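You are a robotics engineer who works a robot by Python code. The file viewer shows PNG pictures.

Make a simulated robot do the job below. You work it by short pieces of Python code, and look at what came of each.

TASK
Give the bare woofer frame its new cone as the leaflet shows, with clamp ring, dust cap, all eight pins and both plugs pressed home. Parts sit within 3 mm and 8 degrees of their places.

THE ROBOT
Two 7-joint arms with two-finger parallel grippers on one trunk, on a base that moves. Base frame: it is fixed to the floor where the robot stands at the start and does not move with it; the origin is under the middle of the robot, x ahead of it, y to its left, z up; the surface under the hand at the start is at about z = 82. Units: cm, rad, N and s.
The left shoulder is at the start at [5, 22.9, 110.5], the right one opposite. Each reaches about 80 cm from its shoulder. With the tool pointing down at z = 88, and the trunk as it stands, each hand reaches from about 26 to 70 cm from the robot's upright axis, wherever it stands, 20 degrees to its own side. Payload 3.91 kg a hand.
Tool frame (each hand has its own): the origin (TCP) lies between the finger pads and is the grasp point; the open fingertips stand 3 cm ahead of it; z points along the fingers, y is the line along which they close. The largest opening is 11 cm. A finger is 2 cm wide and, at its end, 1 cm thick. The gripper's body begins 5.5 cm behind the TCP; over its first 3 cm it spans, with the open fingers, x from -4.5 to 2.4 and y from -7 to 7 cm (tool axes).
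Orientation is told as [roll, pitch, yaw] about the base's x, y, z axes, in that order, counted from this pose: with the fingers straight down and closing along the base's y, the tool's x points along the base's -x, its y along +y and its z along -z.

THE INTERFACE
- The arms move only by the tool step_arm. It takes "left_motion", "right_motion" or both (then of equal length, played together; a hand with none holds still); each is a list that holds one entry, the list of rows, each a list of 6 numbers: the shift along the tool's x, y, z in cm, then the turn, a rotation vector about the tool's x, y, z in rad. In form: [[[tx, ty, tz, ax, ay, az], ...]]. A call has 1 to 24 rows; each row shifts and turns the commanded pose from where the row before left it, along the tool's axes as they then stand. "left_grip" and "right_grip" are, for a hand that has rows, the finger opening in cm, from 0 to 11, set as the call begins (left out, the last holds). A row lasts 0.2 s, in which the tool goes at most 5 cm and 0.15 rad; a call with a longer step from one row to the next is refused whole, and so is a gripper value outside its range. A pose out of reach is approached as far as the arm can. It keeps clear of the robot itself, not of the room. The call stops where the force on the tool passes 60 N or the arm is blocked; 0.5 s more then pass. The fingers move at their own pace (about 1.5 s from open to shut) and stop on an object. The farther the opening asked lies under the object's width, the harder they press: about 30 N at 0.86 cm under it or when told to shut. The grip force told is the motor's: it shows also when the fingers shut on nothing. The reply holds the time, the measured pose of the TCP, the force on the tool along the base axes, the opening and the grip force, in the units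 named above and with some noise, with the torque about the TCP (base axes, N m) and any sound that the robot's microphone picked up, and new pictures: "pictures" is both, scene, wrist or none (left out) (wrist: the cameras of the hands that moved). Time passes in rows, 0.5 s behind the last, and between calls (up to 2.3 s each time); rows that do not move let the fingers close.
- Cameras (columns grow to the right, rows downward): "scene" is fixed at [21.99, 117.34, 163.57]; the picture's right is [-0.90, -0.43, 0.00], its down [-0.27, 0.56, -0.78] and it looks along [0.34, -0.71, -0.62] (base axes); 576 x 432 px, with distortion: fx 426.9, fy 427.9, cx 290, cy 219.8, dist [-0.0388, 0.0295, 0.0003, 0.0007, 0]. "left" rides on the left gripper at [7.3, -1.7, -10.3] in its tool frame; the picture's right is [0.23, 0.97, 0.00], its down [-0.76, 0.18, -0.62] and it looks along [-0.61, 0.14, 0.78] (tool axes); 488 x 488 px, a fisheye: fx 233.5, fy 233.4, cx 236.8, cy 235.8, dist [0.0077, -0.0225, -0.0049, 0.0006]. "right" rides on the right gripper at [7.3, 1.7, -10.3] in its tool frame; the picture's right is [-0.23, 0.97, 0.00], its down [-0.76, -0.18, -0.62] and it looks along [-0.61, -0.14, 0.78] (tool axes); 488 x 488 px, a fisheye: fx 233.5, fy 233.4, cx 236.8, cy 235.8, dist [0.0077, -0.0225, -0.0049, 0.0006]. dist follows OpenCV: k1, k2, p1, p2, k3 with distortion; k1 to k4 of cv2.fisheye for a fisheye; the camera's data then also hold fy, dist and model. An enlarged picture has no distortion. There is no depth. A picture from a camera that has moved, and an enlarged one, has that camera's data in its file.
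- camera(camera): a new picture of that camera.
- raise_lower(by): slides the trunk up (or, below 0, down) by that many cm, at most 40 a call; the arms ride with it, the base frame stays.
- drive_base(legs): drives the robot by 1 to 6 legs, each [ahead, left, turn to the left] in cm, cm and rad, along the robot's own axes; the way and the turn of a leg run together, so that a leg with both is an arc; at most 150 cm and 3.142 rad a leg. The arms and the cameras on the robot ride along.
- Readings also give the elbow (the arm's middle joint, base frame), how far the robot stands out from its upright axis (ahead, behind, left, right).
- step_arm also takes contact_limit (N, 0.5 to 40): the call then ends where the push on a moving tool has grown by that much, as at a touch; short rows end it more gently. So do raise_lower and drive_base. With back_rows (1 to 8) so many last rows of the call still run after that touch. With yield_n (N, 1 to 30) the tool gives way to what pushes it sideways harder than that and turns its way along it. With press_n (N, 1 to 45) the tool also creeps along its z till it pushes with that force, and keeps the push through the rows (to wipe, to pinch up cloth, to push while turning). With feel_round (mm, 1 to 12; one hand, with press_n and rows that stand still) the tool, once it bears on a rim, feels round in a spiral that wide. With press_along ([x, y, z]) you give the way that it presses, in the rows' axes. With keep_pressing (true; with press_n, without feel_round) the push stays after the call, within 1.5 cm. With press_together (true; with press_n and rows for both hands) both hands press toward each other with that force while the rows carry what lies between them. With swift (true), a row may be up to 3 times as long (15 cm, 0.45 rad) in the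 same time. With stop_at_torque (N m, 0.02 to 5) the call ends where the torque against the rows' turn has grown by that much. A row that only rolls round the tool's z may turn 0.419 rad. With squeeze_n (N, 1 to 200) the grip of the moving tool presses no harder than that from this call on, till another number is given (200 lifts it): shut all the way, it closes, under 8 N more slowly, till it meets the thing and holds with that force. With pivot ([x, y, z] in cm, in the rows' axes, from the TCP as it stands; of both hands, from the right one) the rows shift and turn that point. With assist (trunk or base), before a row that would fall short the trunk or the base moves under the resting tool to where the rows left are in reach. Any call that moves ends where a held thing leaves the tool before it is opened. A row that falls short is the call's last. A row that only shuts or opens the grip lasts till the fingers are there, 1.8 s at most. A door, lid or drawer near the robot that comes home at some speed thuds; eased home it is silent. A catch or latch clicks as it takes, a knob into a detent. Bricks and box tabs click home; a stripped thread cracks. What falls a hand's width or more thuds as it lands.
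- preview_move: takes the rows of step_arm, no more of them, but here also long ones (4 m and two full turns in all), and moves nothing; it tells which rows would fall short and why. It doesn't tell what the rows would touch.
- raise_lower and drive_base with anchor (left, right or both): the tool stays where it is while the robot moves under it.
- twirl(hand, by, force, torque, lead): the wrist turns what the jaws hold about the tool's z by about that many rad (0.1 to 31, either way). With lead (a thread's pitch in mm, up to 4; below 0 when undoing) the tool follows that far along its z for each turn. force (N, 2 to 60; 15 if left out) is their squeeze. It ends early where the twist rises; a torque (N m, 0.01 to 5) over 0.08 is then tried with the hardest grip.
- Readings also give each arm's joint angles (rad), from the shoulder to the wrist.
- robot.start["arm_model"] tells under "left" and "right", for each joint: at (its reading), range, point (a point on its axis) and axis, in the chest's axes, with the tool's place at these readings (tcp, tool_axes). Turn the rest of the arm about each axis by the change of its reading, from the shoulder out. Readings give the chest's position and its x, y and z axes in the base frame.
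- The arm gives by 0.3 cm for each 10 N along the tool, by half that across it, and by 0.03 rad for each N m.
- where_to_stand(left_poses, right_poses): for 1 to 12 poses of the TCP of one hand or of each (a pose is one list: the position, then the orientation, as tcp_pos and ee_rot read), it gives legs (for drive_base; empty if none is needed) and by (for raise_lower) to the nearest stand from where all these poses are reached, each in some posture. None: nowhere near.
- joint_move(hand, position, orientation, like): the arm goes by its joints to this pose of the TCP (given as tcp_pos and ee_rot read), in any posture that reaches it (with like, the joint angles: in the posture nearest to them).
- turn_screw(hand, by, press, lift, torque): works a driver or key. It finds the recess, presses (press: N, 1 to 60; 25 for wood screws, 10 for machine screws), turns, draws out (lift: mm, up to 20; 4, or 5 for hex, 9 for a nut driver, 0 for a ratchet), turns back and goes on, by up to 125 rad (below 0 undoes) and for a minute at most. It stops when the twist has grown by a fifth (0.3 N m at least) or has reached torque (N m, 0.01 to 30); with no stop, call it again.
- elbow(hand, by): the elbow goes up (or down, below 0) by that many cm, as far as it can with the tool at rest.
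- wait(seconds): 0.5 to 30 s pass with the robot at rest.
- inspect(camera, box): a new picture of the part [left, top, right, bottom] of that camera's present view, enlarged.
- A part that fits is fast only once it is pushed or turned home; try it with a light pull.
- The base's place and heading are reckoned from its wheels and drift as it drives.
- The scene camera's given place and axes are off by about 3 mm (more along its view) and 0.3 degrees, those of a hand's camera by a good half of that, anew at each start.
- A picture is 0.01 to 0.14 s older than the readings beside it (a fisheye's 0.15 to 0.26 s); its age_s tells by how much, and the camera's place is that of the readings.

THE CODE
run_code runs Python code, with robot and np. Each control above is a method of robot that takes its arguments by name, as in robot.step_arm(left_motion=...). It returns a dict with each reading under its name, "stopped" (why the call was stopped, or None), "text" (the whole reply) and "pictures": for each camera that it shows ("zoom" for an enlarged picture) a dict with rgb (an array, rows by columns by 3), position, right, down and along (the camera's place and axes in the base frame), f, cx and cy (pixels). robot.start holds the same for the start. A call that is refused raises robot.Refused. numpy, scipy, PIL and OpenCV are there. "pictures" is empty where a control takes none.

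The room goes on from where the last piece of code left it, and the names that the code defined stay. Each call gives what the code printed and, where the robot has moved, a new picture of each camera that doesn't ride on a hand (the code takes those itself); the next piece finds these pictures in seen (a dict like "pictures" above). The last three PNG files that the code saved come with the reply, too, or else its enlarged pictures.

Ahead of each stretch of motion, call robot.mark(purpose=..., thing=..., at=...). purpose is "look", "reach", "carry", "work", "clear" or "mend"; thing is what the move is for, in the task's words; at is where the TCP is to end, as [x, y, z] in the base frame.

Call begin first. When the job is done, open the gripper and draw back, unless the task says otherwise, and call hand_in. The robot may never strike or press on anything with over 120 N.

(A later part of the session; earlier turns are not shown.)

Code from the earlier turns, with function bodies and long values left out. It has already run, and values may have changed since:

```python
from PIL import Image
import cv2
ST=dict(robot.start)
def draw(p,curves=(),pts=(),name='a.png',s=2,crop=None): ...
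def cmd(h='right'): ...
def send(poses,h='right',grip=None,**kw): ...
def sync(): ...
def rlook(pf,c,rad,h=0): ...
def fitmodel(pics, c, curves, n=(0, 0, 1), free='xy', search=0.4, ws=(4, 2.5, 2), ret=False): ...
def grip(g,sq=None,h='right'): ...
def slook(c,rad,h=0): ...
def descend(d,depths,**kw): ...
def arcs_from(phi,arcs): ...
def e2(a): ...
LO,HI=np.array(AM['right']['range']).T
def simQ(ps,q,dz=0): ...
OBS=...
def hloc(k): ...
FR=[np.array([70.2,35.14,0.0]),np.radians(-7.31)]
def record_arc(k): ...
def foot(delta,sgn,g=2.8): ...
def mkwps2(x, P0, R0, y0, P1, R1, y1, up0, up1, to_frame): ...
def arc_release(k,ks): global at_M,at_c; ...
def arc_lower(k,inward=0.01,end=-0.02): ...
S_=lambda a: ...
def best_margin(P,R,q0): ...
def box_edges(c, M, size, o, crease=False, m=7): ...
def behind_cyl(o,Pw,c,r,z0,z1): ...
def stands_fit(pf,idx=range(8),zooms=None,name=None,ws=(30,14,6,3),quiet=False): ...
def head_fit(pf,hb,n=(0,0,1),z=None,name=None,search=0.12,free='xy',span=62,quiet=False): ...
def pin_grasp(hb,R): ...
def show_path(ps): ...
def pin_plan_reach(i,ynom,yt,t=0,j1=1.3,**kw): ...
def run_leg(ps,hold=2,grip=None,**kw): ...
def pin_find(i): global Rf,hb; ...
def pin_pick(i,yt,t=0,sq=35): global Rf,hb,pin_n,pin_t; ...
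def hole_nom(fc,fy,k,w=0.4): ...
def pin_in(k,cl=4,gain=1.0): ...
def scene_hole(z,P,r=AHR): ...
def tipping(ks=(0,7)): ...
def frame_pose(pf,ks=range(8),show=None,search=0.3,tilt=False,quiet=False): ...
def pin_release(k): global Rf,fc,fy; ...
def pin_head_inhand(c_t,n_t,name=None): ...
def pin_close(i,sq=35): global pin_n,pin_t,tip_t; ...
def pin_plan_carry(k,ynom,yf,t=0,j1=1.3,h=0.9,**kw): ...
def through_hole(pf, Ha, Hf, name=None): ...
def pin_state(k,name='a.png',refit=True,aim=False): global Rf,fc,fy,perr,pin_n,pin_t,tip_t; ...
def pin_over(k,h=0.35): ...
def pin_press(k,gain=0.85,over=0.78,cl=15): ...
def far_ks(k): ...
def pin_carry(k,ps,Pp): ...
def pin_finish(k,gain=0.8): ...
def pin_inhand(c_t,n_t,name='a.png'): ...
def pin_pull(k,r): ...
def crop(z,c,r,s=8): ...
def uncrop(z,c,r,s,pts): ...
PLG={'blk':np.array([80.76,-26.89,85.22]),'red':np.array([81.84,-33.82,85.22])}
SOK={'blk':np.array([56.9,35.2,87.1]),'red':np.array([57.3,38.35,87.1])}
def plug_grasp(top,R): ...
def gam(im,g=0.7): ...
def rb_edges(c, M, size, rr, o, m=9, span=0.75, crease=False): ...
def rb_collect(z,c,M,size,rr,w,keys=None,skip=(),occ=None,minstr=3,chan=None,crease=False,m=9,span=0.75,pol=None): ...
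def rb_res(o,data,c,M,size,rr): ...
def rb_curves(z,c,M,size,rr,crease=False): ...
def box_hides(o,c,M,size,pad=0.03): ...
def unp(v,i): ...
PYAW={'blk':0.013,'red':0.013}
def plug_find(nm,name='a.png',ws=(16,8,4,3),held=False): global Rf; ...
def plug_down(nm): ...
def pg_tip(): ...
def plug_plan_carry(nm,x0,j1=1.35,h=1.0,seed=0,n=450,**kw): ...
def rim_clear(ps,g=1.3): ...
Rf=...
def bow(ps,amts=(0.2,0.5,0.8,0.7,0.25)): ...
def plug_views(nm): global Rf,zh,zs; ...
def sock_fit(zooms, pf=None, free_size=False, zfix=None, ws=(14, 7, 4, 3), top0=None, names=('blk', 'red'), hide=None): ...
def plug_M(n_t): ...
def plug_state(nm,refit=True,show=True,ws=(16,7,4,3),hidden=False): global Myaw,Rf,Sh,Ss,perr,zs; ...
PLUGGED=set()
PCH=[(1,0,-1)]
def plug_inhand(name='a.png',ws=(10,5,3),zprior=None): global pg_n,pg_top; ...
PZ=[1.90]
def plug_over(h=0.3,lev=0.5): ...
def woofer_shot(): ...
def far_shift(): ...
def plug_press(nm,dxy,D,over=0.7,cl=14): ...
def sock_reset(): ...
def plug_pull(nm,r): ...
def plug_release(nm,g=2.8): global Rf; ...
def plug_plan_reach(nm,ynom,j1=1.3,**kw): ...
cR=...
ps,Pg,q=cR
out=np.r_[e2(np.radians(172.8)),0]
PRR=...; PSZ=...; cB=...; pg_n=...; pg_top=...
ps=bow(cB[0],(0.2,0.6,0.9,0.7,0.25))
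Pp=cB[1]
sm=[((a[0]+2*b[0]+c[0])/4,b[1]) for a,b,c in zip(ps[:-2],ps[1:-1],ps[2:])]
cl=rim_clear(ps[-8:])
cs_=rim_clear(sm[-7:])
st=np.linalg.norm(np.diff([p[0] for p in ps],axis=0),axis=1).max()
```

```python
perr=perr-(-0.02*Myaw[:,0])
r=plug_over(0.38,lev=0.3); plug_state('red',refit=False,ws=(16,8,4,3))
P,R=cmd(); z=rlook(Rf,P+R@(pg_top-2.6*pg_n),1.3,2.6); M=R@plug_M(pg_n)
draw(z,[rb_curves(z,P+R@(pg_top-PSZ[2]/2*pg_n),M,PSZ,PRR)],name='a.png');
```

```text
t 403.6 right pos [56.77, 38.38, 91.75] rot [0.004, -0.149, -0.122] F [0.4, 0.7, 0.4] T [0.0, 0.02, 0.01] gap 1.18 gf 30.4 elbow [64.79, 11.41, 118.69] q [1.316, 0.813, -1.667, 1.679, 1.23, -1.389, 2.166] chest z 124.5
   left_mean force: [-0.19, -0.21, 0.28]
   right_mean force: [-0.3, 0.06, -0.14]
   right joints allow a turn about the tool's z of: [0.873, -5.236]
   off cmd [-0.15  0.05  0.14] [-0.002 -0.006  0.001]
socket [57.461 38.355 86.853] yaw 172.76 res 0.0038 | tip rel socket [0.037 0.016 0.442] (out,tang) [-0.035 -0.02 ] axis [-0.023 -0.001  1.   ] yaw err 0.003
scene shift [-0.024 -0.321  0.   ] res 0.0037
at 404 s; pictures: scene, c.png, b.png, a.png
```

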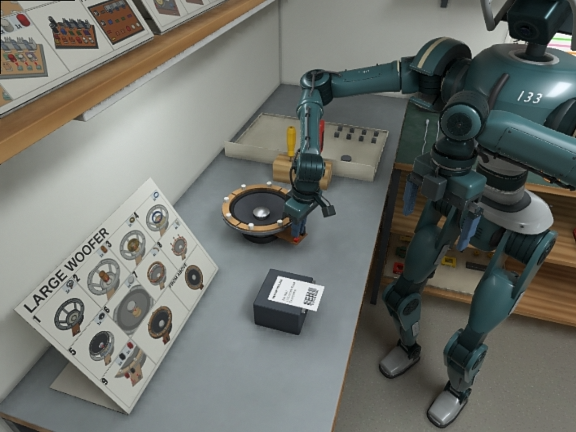

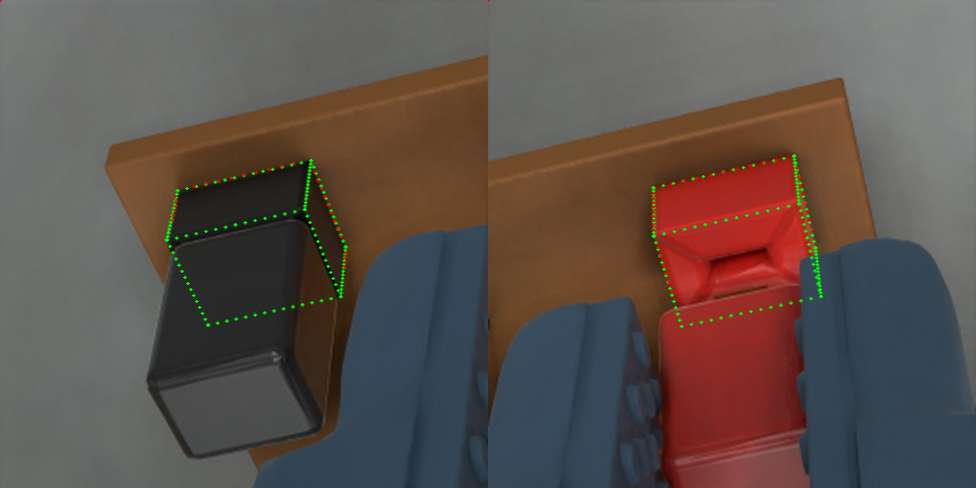

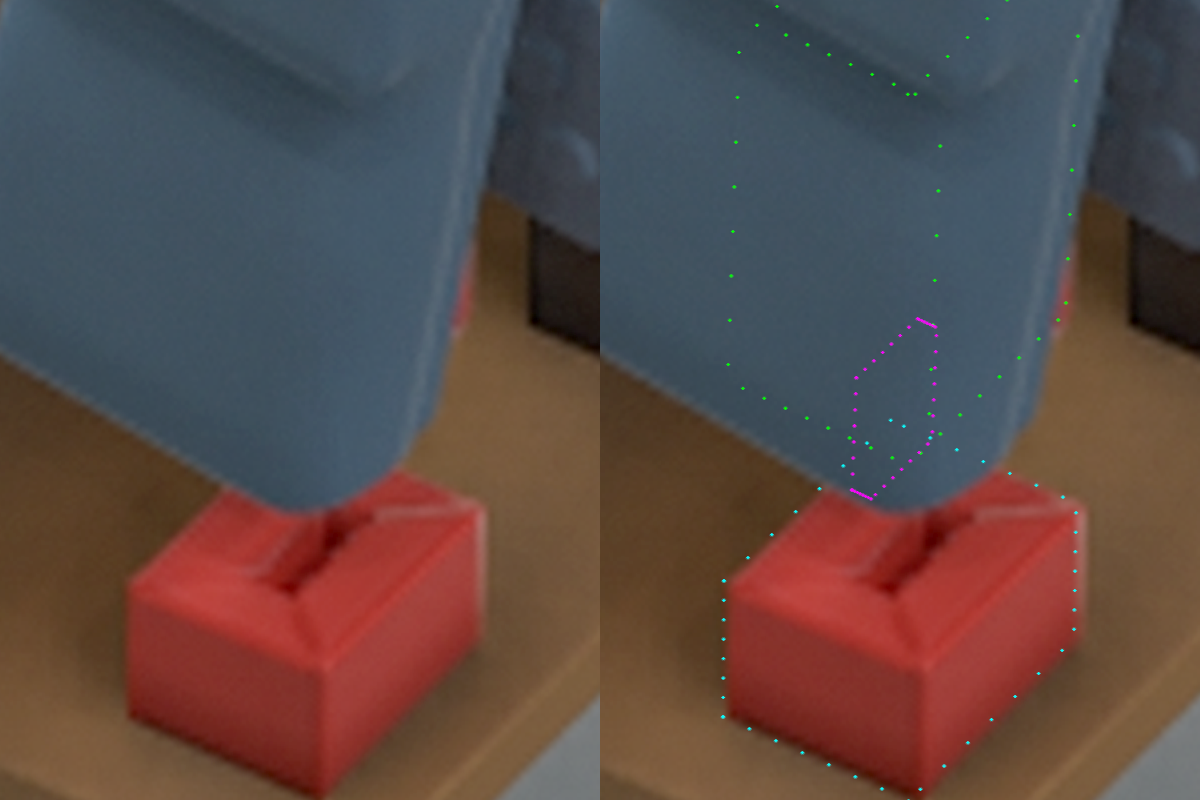

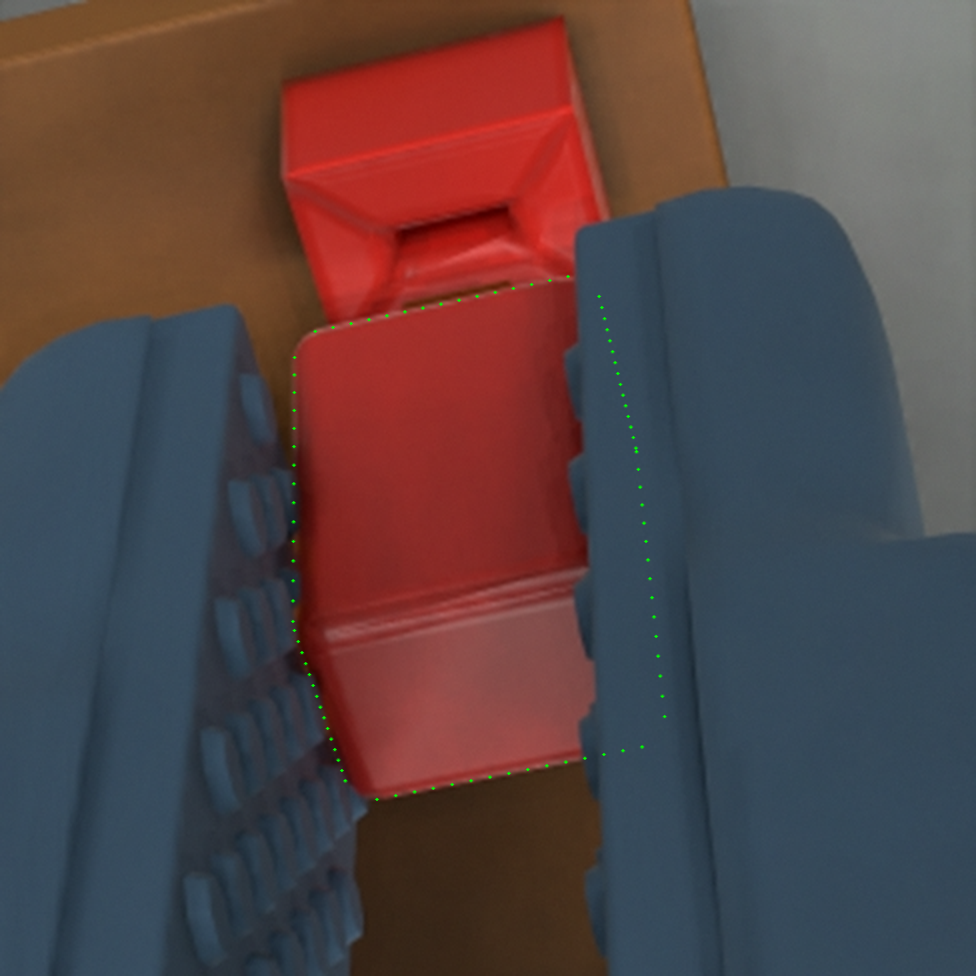

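```python
def plug_press(nm,dxy,D,over=0.7,cl=14):
    P,R=cmd(); robot.mark(purpose='work',thing={'blk':'black','red':'red'}[nm]+' plug',at=(P-[0,0,D]).tolist())
    n=int(np.ceil((D+over-0.1)/0.2)); zs_=list(np.linspace(0.1,D+over,n+1))+[D+over]*2
    r=descend(dxy,zs_,contact_limit=cl); plug_state(nm,refit=False,ws=(22,12,6,4,3)); far_shift(); return r
rp=plug_press('red',(0.015*Myaw[:,0]+0.015*Myaw[:,1])[:2],1.07); ok=False
if 'snap' in rp['text'] and -0.85<perr[2]<-0.5: ok=plug_pull('red',rp)
```

```text
t 406.4 right pos [56.74, 38.38, 90.71] rot [0.001, -0.149, -0.121] F [-0.9, -2.2, 3.2] T [-0.11, -0.04, -0.03] gap 1.18 gf 29.7 elbow [64.23, 11.96, 118.06] q [1.295, 0.801, -1.669, 1.656, 1.218, -1.377, 2.162] chest z 124.5
   left_mean force: [-0.74, 0.1, 0.21]
   right_mean force: [1.88, -4.01, 13.77]
   right joints allow a turn about the tool's z of: [0.873, -5.236]
   heard: snap
   stopped in row 12 (right hand): the force on the tool changed by as much as was asked; the commanded pose now lies on the row's line, as far along as the tool got
socket [57.495 38.226 86.884] yaw 172.50 res 0.0027 | tip rel socket [-0.017  0.077 -0.566] (out,tang) [ 0.026 -0.074] axis [-0.022  0.003  1.   ] yaw err 0.009
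scene shift [-0.064 -0.141 -0.   ] res 0.0042
far rim moved (right,down) cm 0.002 -0.006 conf 1.01
t 407.6 right pos [56.76, 38.38, 90.73] rot [0.003, -0.146, -0.124] F [-0.3, -0.4, -3.9] T [0.01, 0.03, -0.01] gap 1.18 gf 30.4 elbow [64.37, 11.87, 117.75] q [1.295, 0.805, -1.667, 1.66, 1.218, -1.377, 2.164] chest z 124.5
   left_mean force: [0.14, 0.02, -0.09]
   right_mean force: [-0.92, -0.16, -4.87]
   right joints allow a turn about the tool's z of: [0.873, -5.236]
   off cmd [-0.14  0.01 -0.23] [ 0.002  0.005 -0.001]
socket [57.462 38.053 86.655] yaw 172.67 res 0.0020 | tip rel socket [-0.088  0.138 -0.427] (out,tang) [ 0.105 -0.126] axis [-0.021  0.003  1.   ] yaw err 0.005
scene shift [ 0.071 -0.211  0.   ] res 0.0005
far rim moved (right,down) cm 0.002 -0.007 conf 1.01
CHECK [-0.92, -0.16, -4.87] 0.139
at 408 s; pictures: scene, c.png, b.png
```

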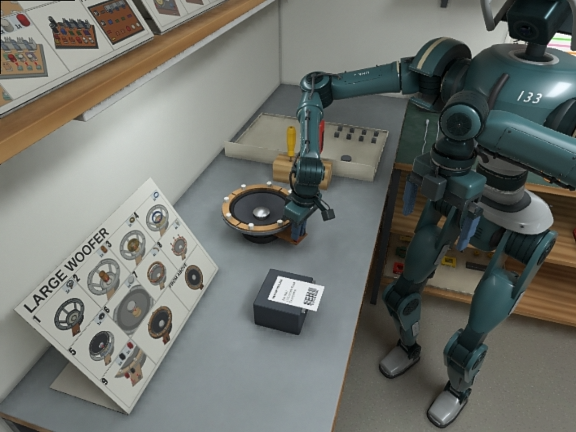

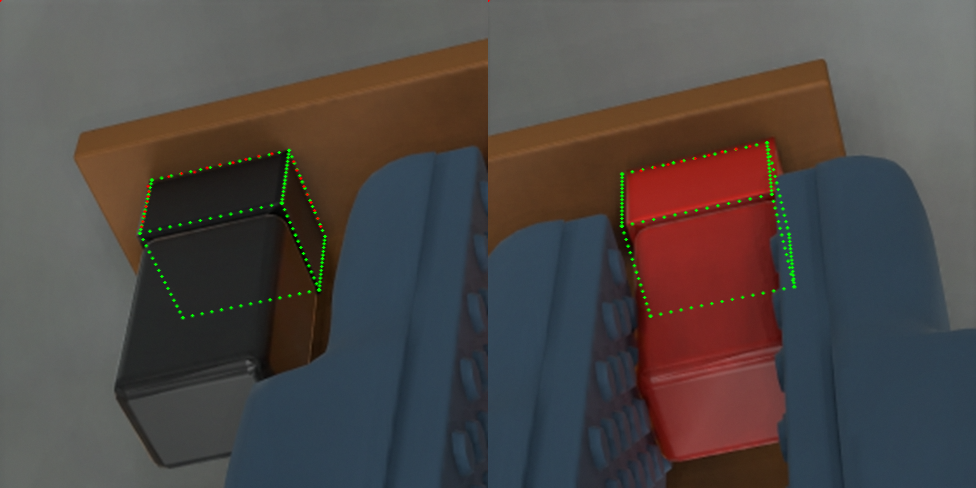

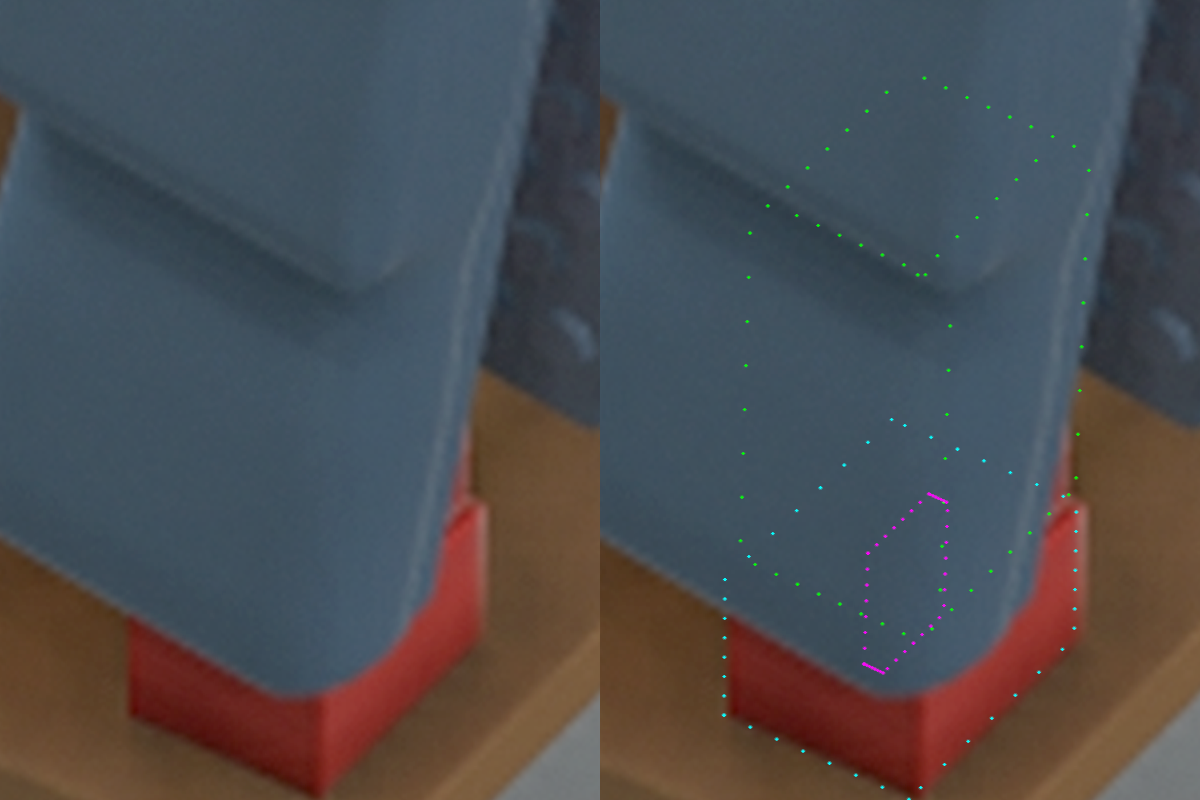

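```python
P,R=cmd(); out=np.r_[e2(np.radians(172.8)),0]; up=np.array([0,0,1.])
Pend=P+9*out+14*up+np.array([0,-4,0])
robot.mark(purpose='clear',thing='red plug',at=Pend.tolist())
ps=[(P,R)]*3+[(P+a*out+h*up,R) for a,h in ((0.1,0.6),(0.4,1.8),(0.9,3.2),(1.2,4.0),(1.2,4.0),(1.2,4.0))]
r=send(ps,grip=2.1); PLUGGED.add('red'); sock_reset()
Rf=sync(); z=rlook(Rf,0.5*(SOK['blk']+SOK['red'])-[0,0,0.8],2.8,2.8); Image.fromarray(gam(cv2.resize(z['rgb'],(976,976),interpolation=cv2.INTER_CUBIC))).save('a.png'); far_shift()
z=slook(0.5*(SOK['blk']+SOK['red'])-[0,0,0.8],3,3); Image.fromarray(gam(cv2.resize(z['rgb'],None,fx=2,fy=2,interpolation=cv2.INTER_CUBIC))).save('b.png')
```

```text
t 410.2 right pos [55.68, 38.41, 94.83] rot [0.005, -0.148, -0.124] F [-0.5, -0.1, -0.3] T [0.01, -0.02, 0.04] gap 2.10 gf 0.0 elbow [64.67, 11.72, 119.37] q [1.353, 0.815, -1.621, 1.733, 1.262, -1.473, 2.194] chest z 124.5
   left_mean force: [0.02, 0.15, -0.02]
   right_mean force: [-0.05, 0.18, 0.09]
   right joints allow a turn about the tool's z of: [0.873, -5.236]
   off cmd [ 0.07 -0.    0.22] [ 0.003  0.001 -0.   ]
far rim moved (right,down) cm 0.002 -0.006 conf 1.01
at 410 s; pictures: scene, a.png, b.png
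```

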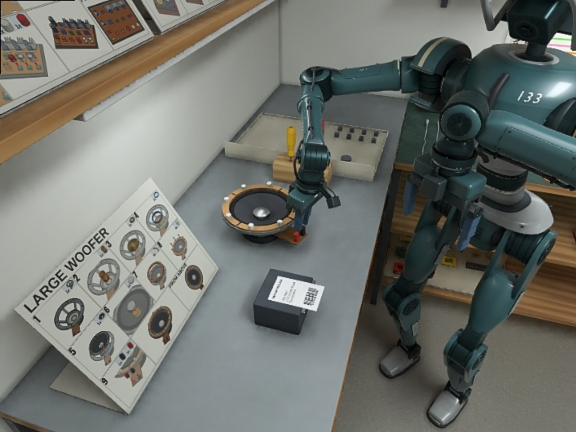

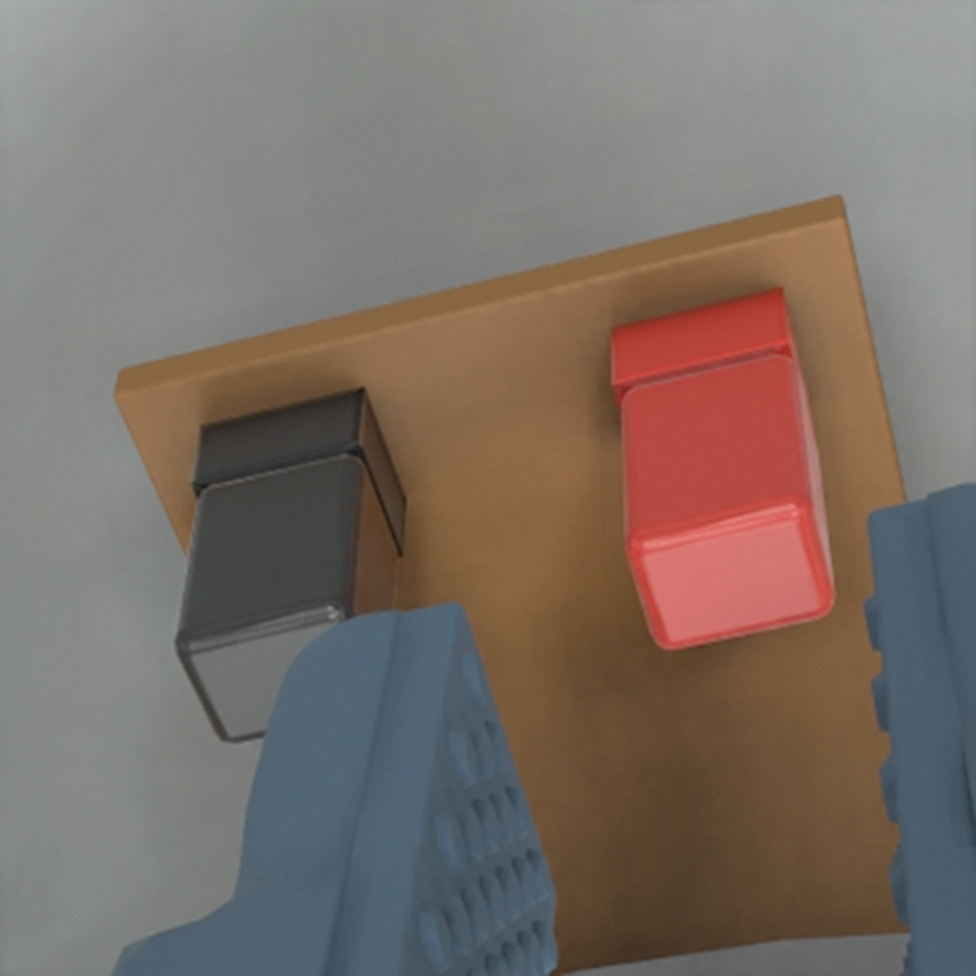

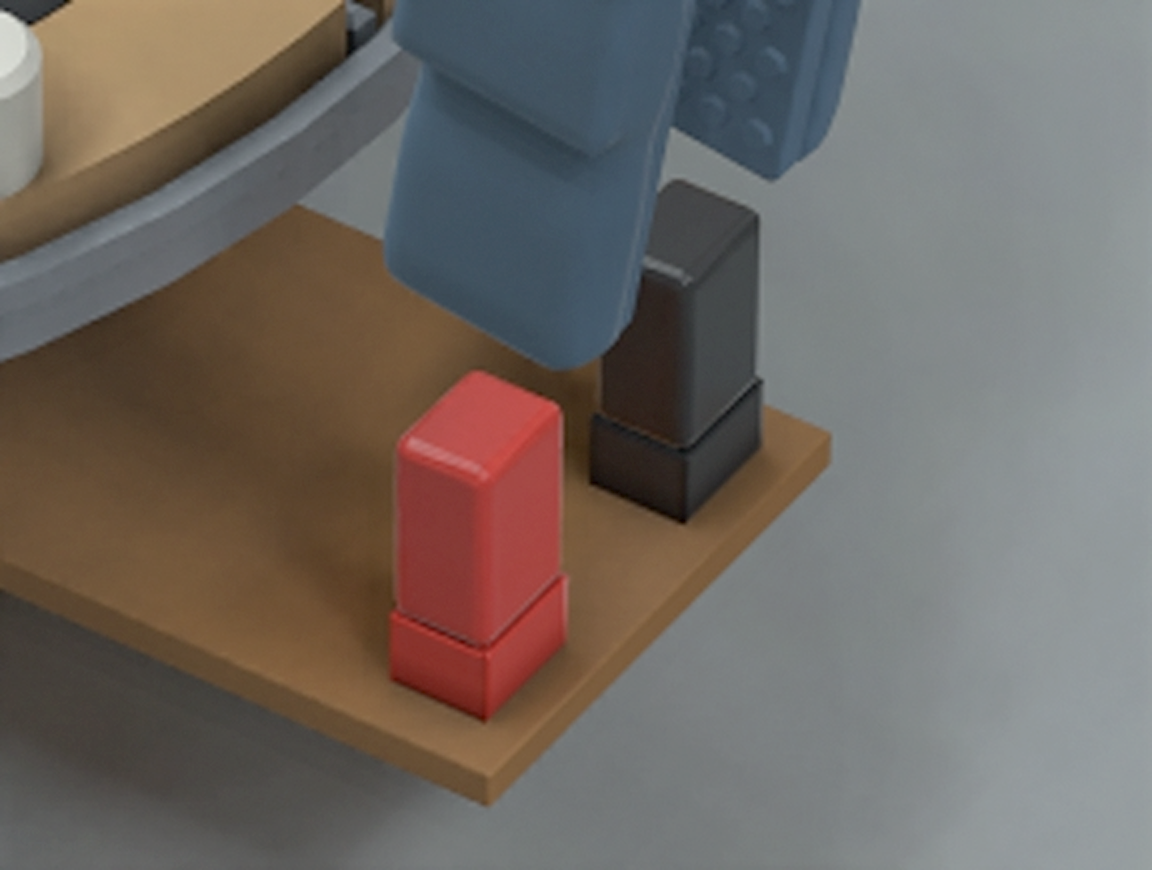

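```python
P,R=cmd(); fr=[0.06,0.2,0.4,0.6,0.8,0.94,1.0]
ps=[(P+(Pend-P)*f_,R) for f_ in fr]
Q,mn,em=simQ(ps,np.array(ST['right_joint angles'])); print('arm clear',mn,'err',em,Q[-1].round(2),'margin',np.minimum(Q-LO,HI-Q).min())
if mn>4 and em<0.1:
    r=run_leg(ps,grip=8)
    z=slook(np.r_[FR[0][:2]+[-1.5,0],85],13,8); Image.fromarray(gam(cv2.resize(z['rgb'],None,fx=2,fy=2,interpolation=cv2.INTER_CUBIC),0.8)).save('a.png')
    z=robot.inspect(camera='scene',box=[10,170,225,420])['pictures']['zoom']; Image.fromarray(cv2.resize(z['rgb'],None,fx=2,fy=2,interpolation=cv2.INTER_CUBIC)).save('b.png')
    z=robot.inspect(camera='scene',box=[215,100,400,240])['pictures']['zoom']; Image.fromarray(cv2.resize(z['rgb'],None,fx=2,fy=2,interpolation=cv2.INTER_CUBIC)).save('c.png')
```

```text
arm clear 8.155255884459109 err 0.01367260388957468 [ 1.5   0.79 -1.53  2.03  1.43 -1.7   2.46] margin 0.3029810881624002
t 412.1 right pos [47.64, 35.57, 104.5] rot [0.005, -0.148, -0.124] F [0.0, -0.6, 0.5] T [-0.02, 0.01, -0.03] gap 8.02 gf 0.1 elbow [64.66, 13.24, 123.25] q [1.524, 0.785, -1.538, 2.028, 1.447, -1.702, 2.473] chest z 124.0
   left_mean force: [-0.43, -0.23, -0.41]
   right_mean force: [-0.25, -0.14, 0.01]
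   right joints allow a turn about the tool's z of: [0.524, -5.411]
   off cmd [-0.23  0.18 -0.11] [ 0.001  0.004 -0.   ]
at 412 s; pictures: scene, a.png, b.png, c.png
```

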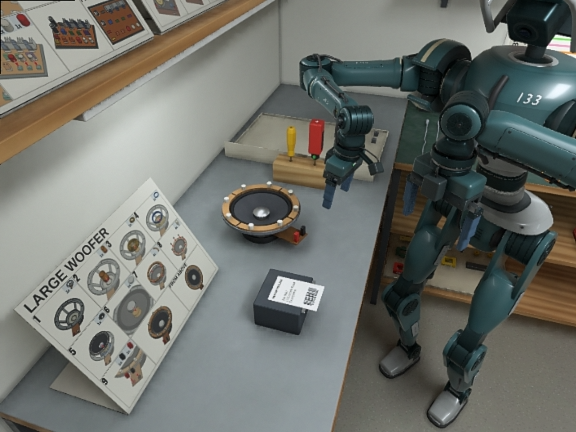

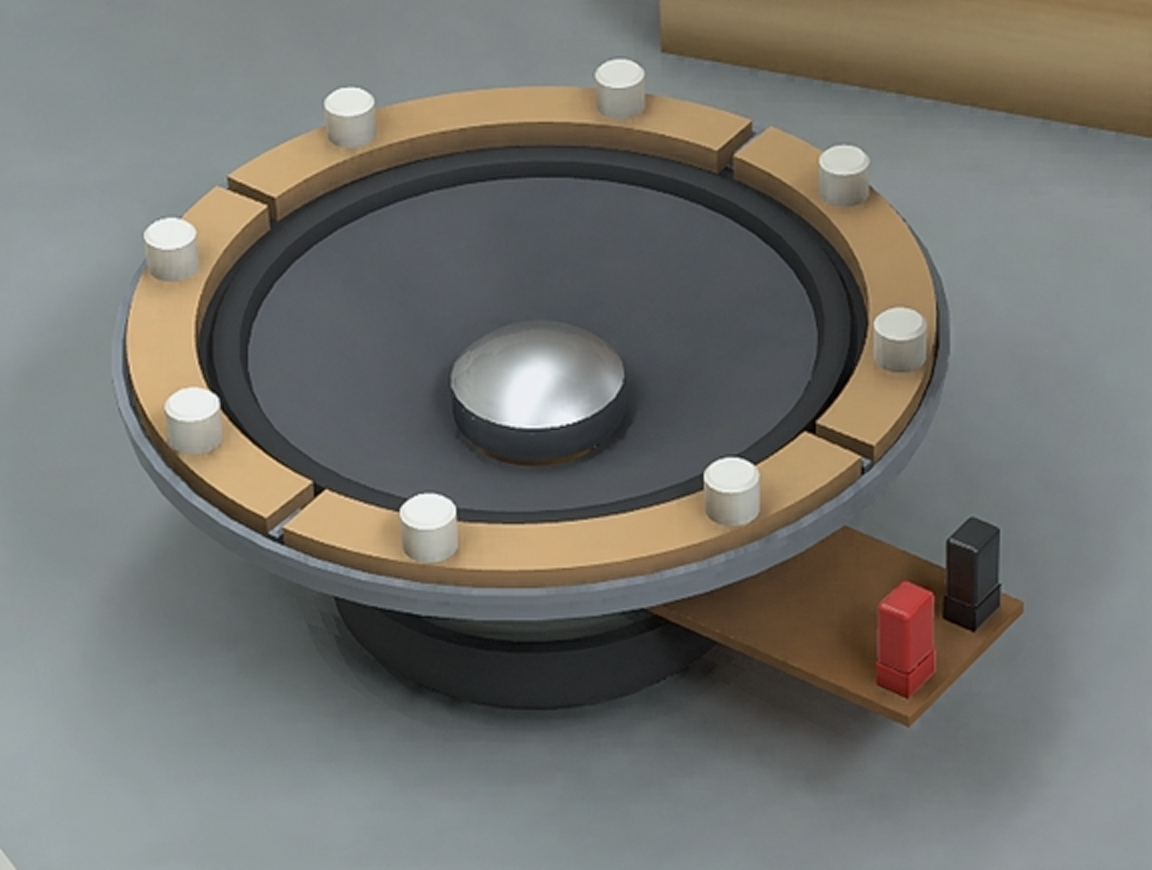

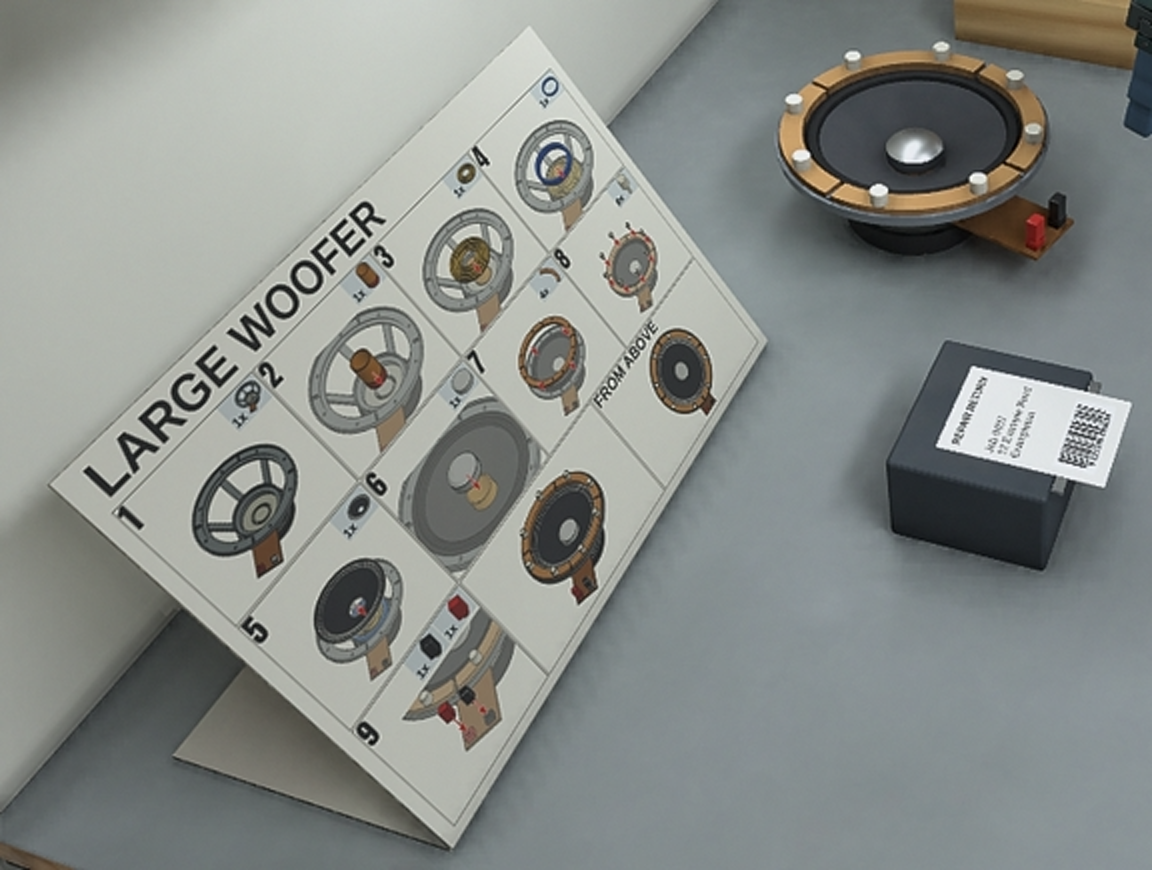

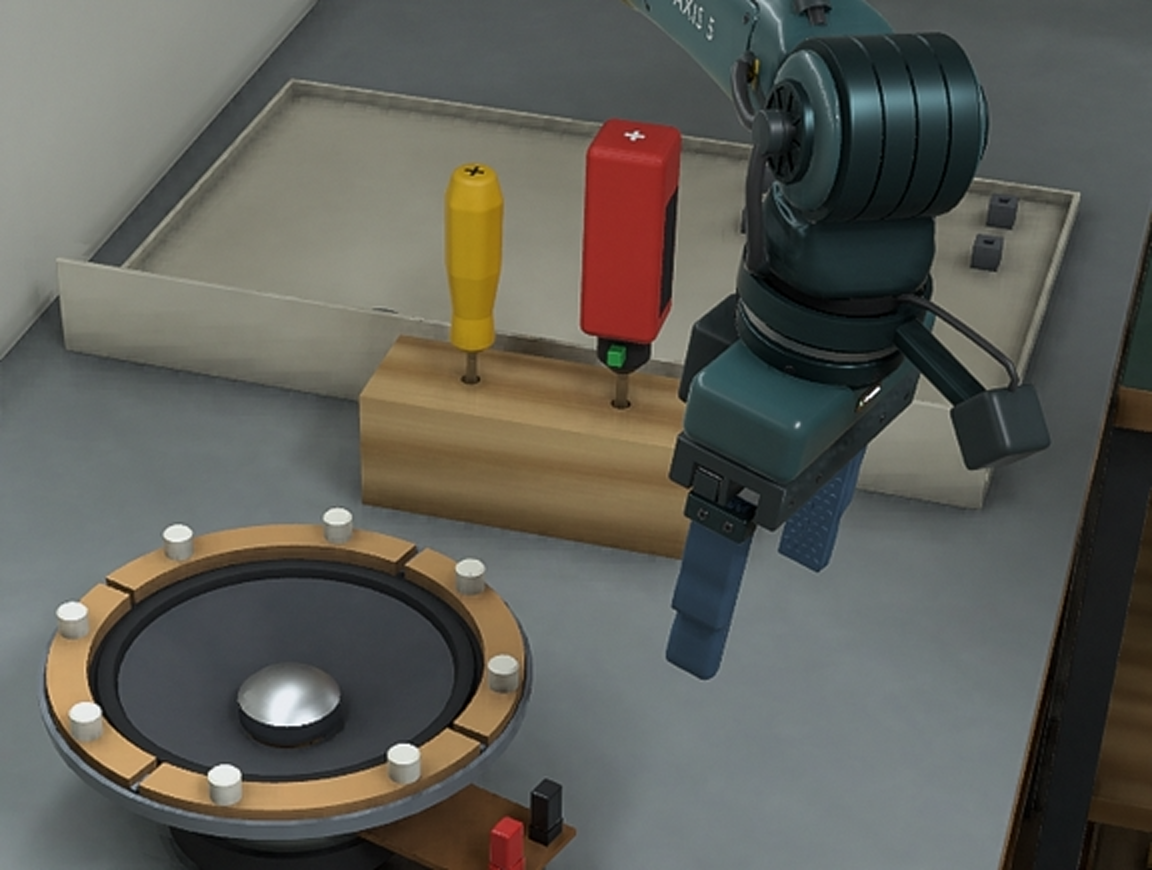

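```python
ims=[]; obs=[]
for k in range(8):
    H=hole_nom(np.r_[FR[0][:2],0],np.radians(-7.0),k); z=slook(H,1.0,1.2)
    d=z['position']-H; az=np.arctan2(d[1],d[0]); M=[(0.70,0,arcs_from(az,((-70,70),))),(0.70,1.08,arcs_from(az,((100,125),(235,260)))),(0.58,1.19,arcs_from(az,((-60,60),)))]
    c,_,res=fitmodel(z,H,M,search=0.3,ws=(4,2.5,2)); obs.append(c-H)
    im,_=crop(z,c+[0,0,0.5],75,2); ims.append(im)
obs=np.array(obs); print('pin heads, apparent offset from their holes (common shift removed), cm'); print((obs-obs.mean(0))[:,:2].round(2)); print('common',obs.mean(0).round(2))
Image.fromarray(np.vstack([np.hstack(ims[:4]),np.hstack(ims[4:])])).save('a.png')
z=slook(np.r_[FR[0][:2],87.5],3.2,3); Image.fromarray(gam(cv2.resize(z['rgb'],None,fx=2,fy=2,interpolation=cv2.INTER_CUBIC))).save('b.png')
```

```text
pin heads, apparent offset from their holes (common shift removed), cm
[[-0.09  0.06]
 [-0.1  -0.01]
 [ 0.08 -0.18]
 [ 0.1  -0.18]
 [ 0.01  0.07]
 [ 0.05  0.09]
 [-0.01  0.1 ]
 [-0.04  0.06]]
common [-0.11  0.16  0.  ]
at 412 s; pictures: a.png, b.png
```

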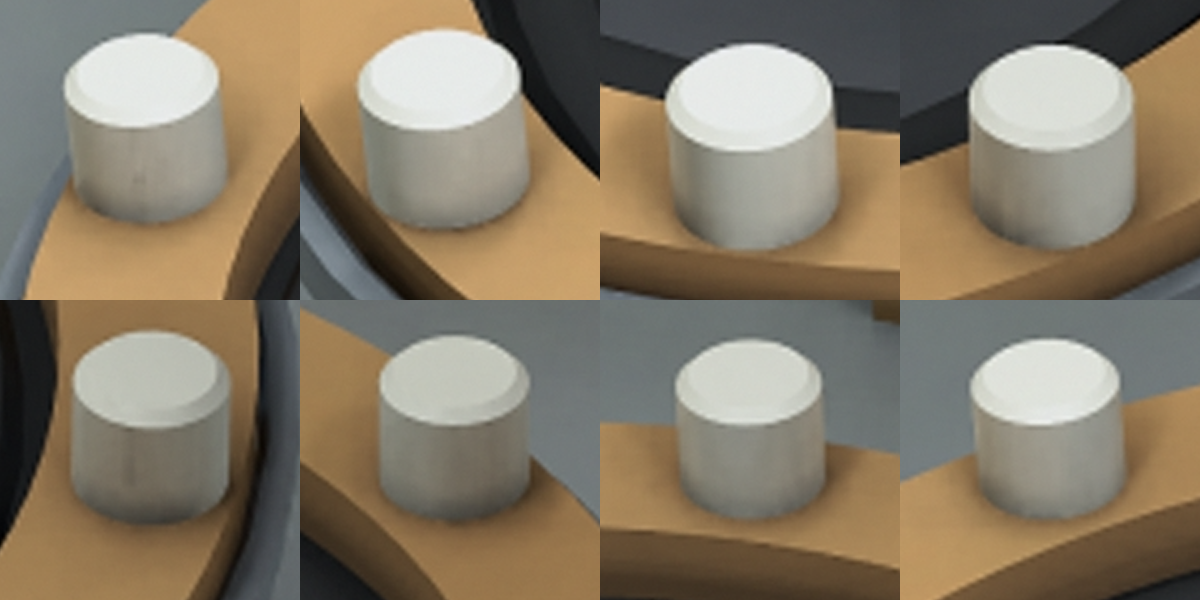

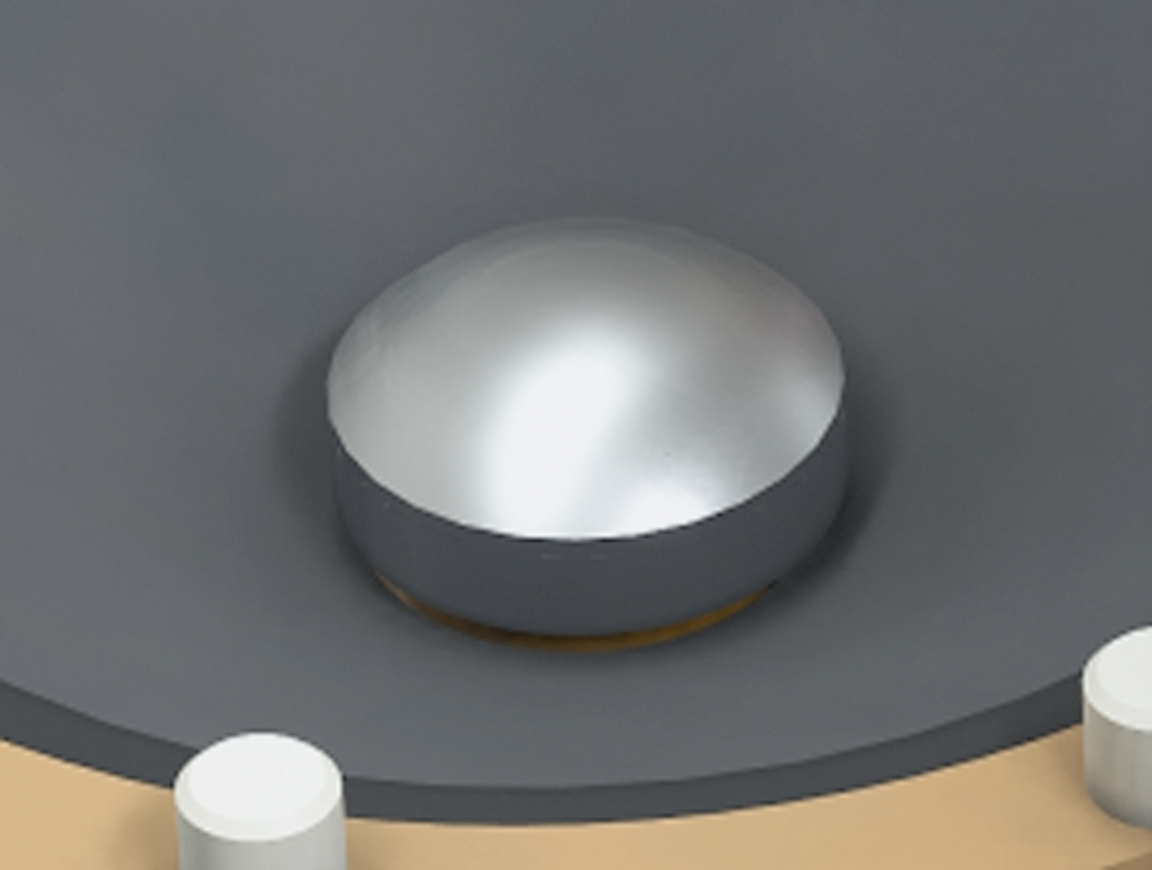

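Request:
hand_in()

```text
Handed in.
```

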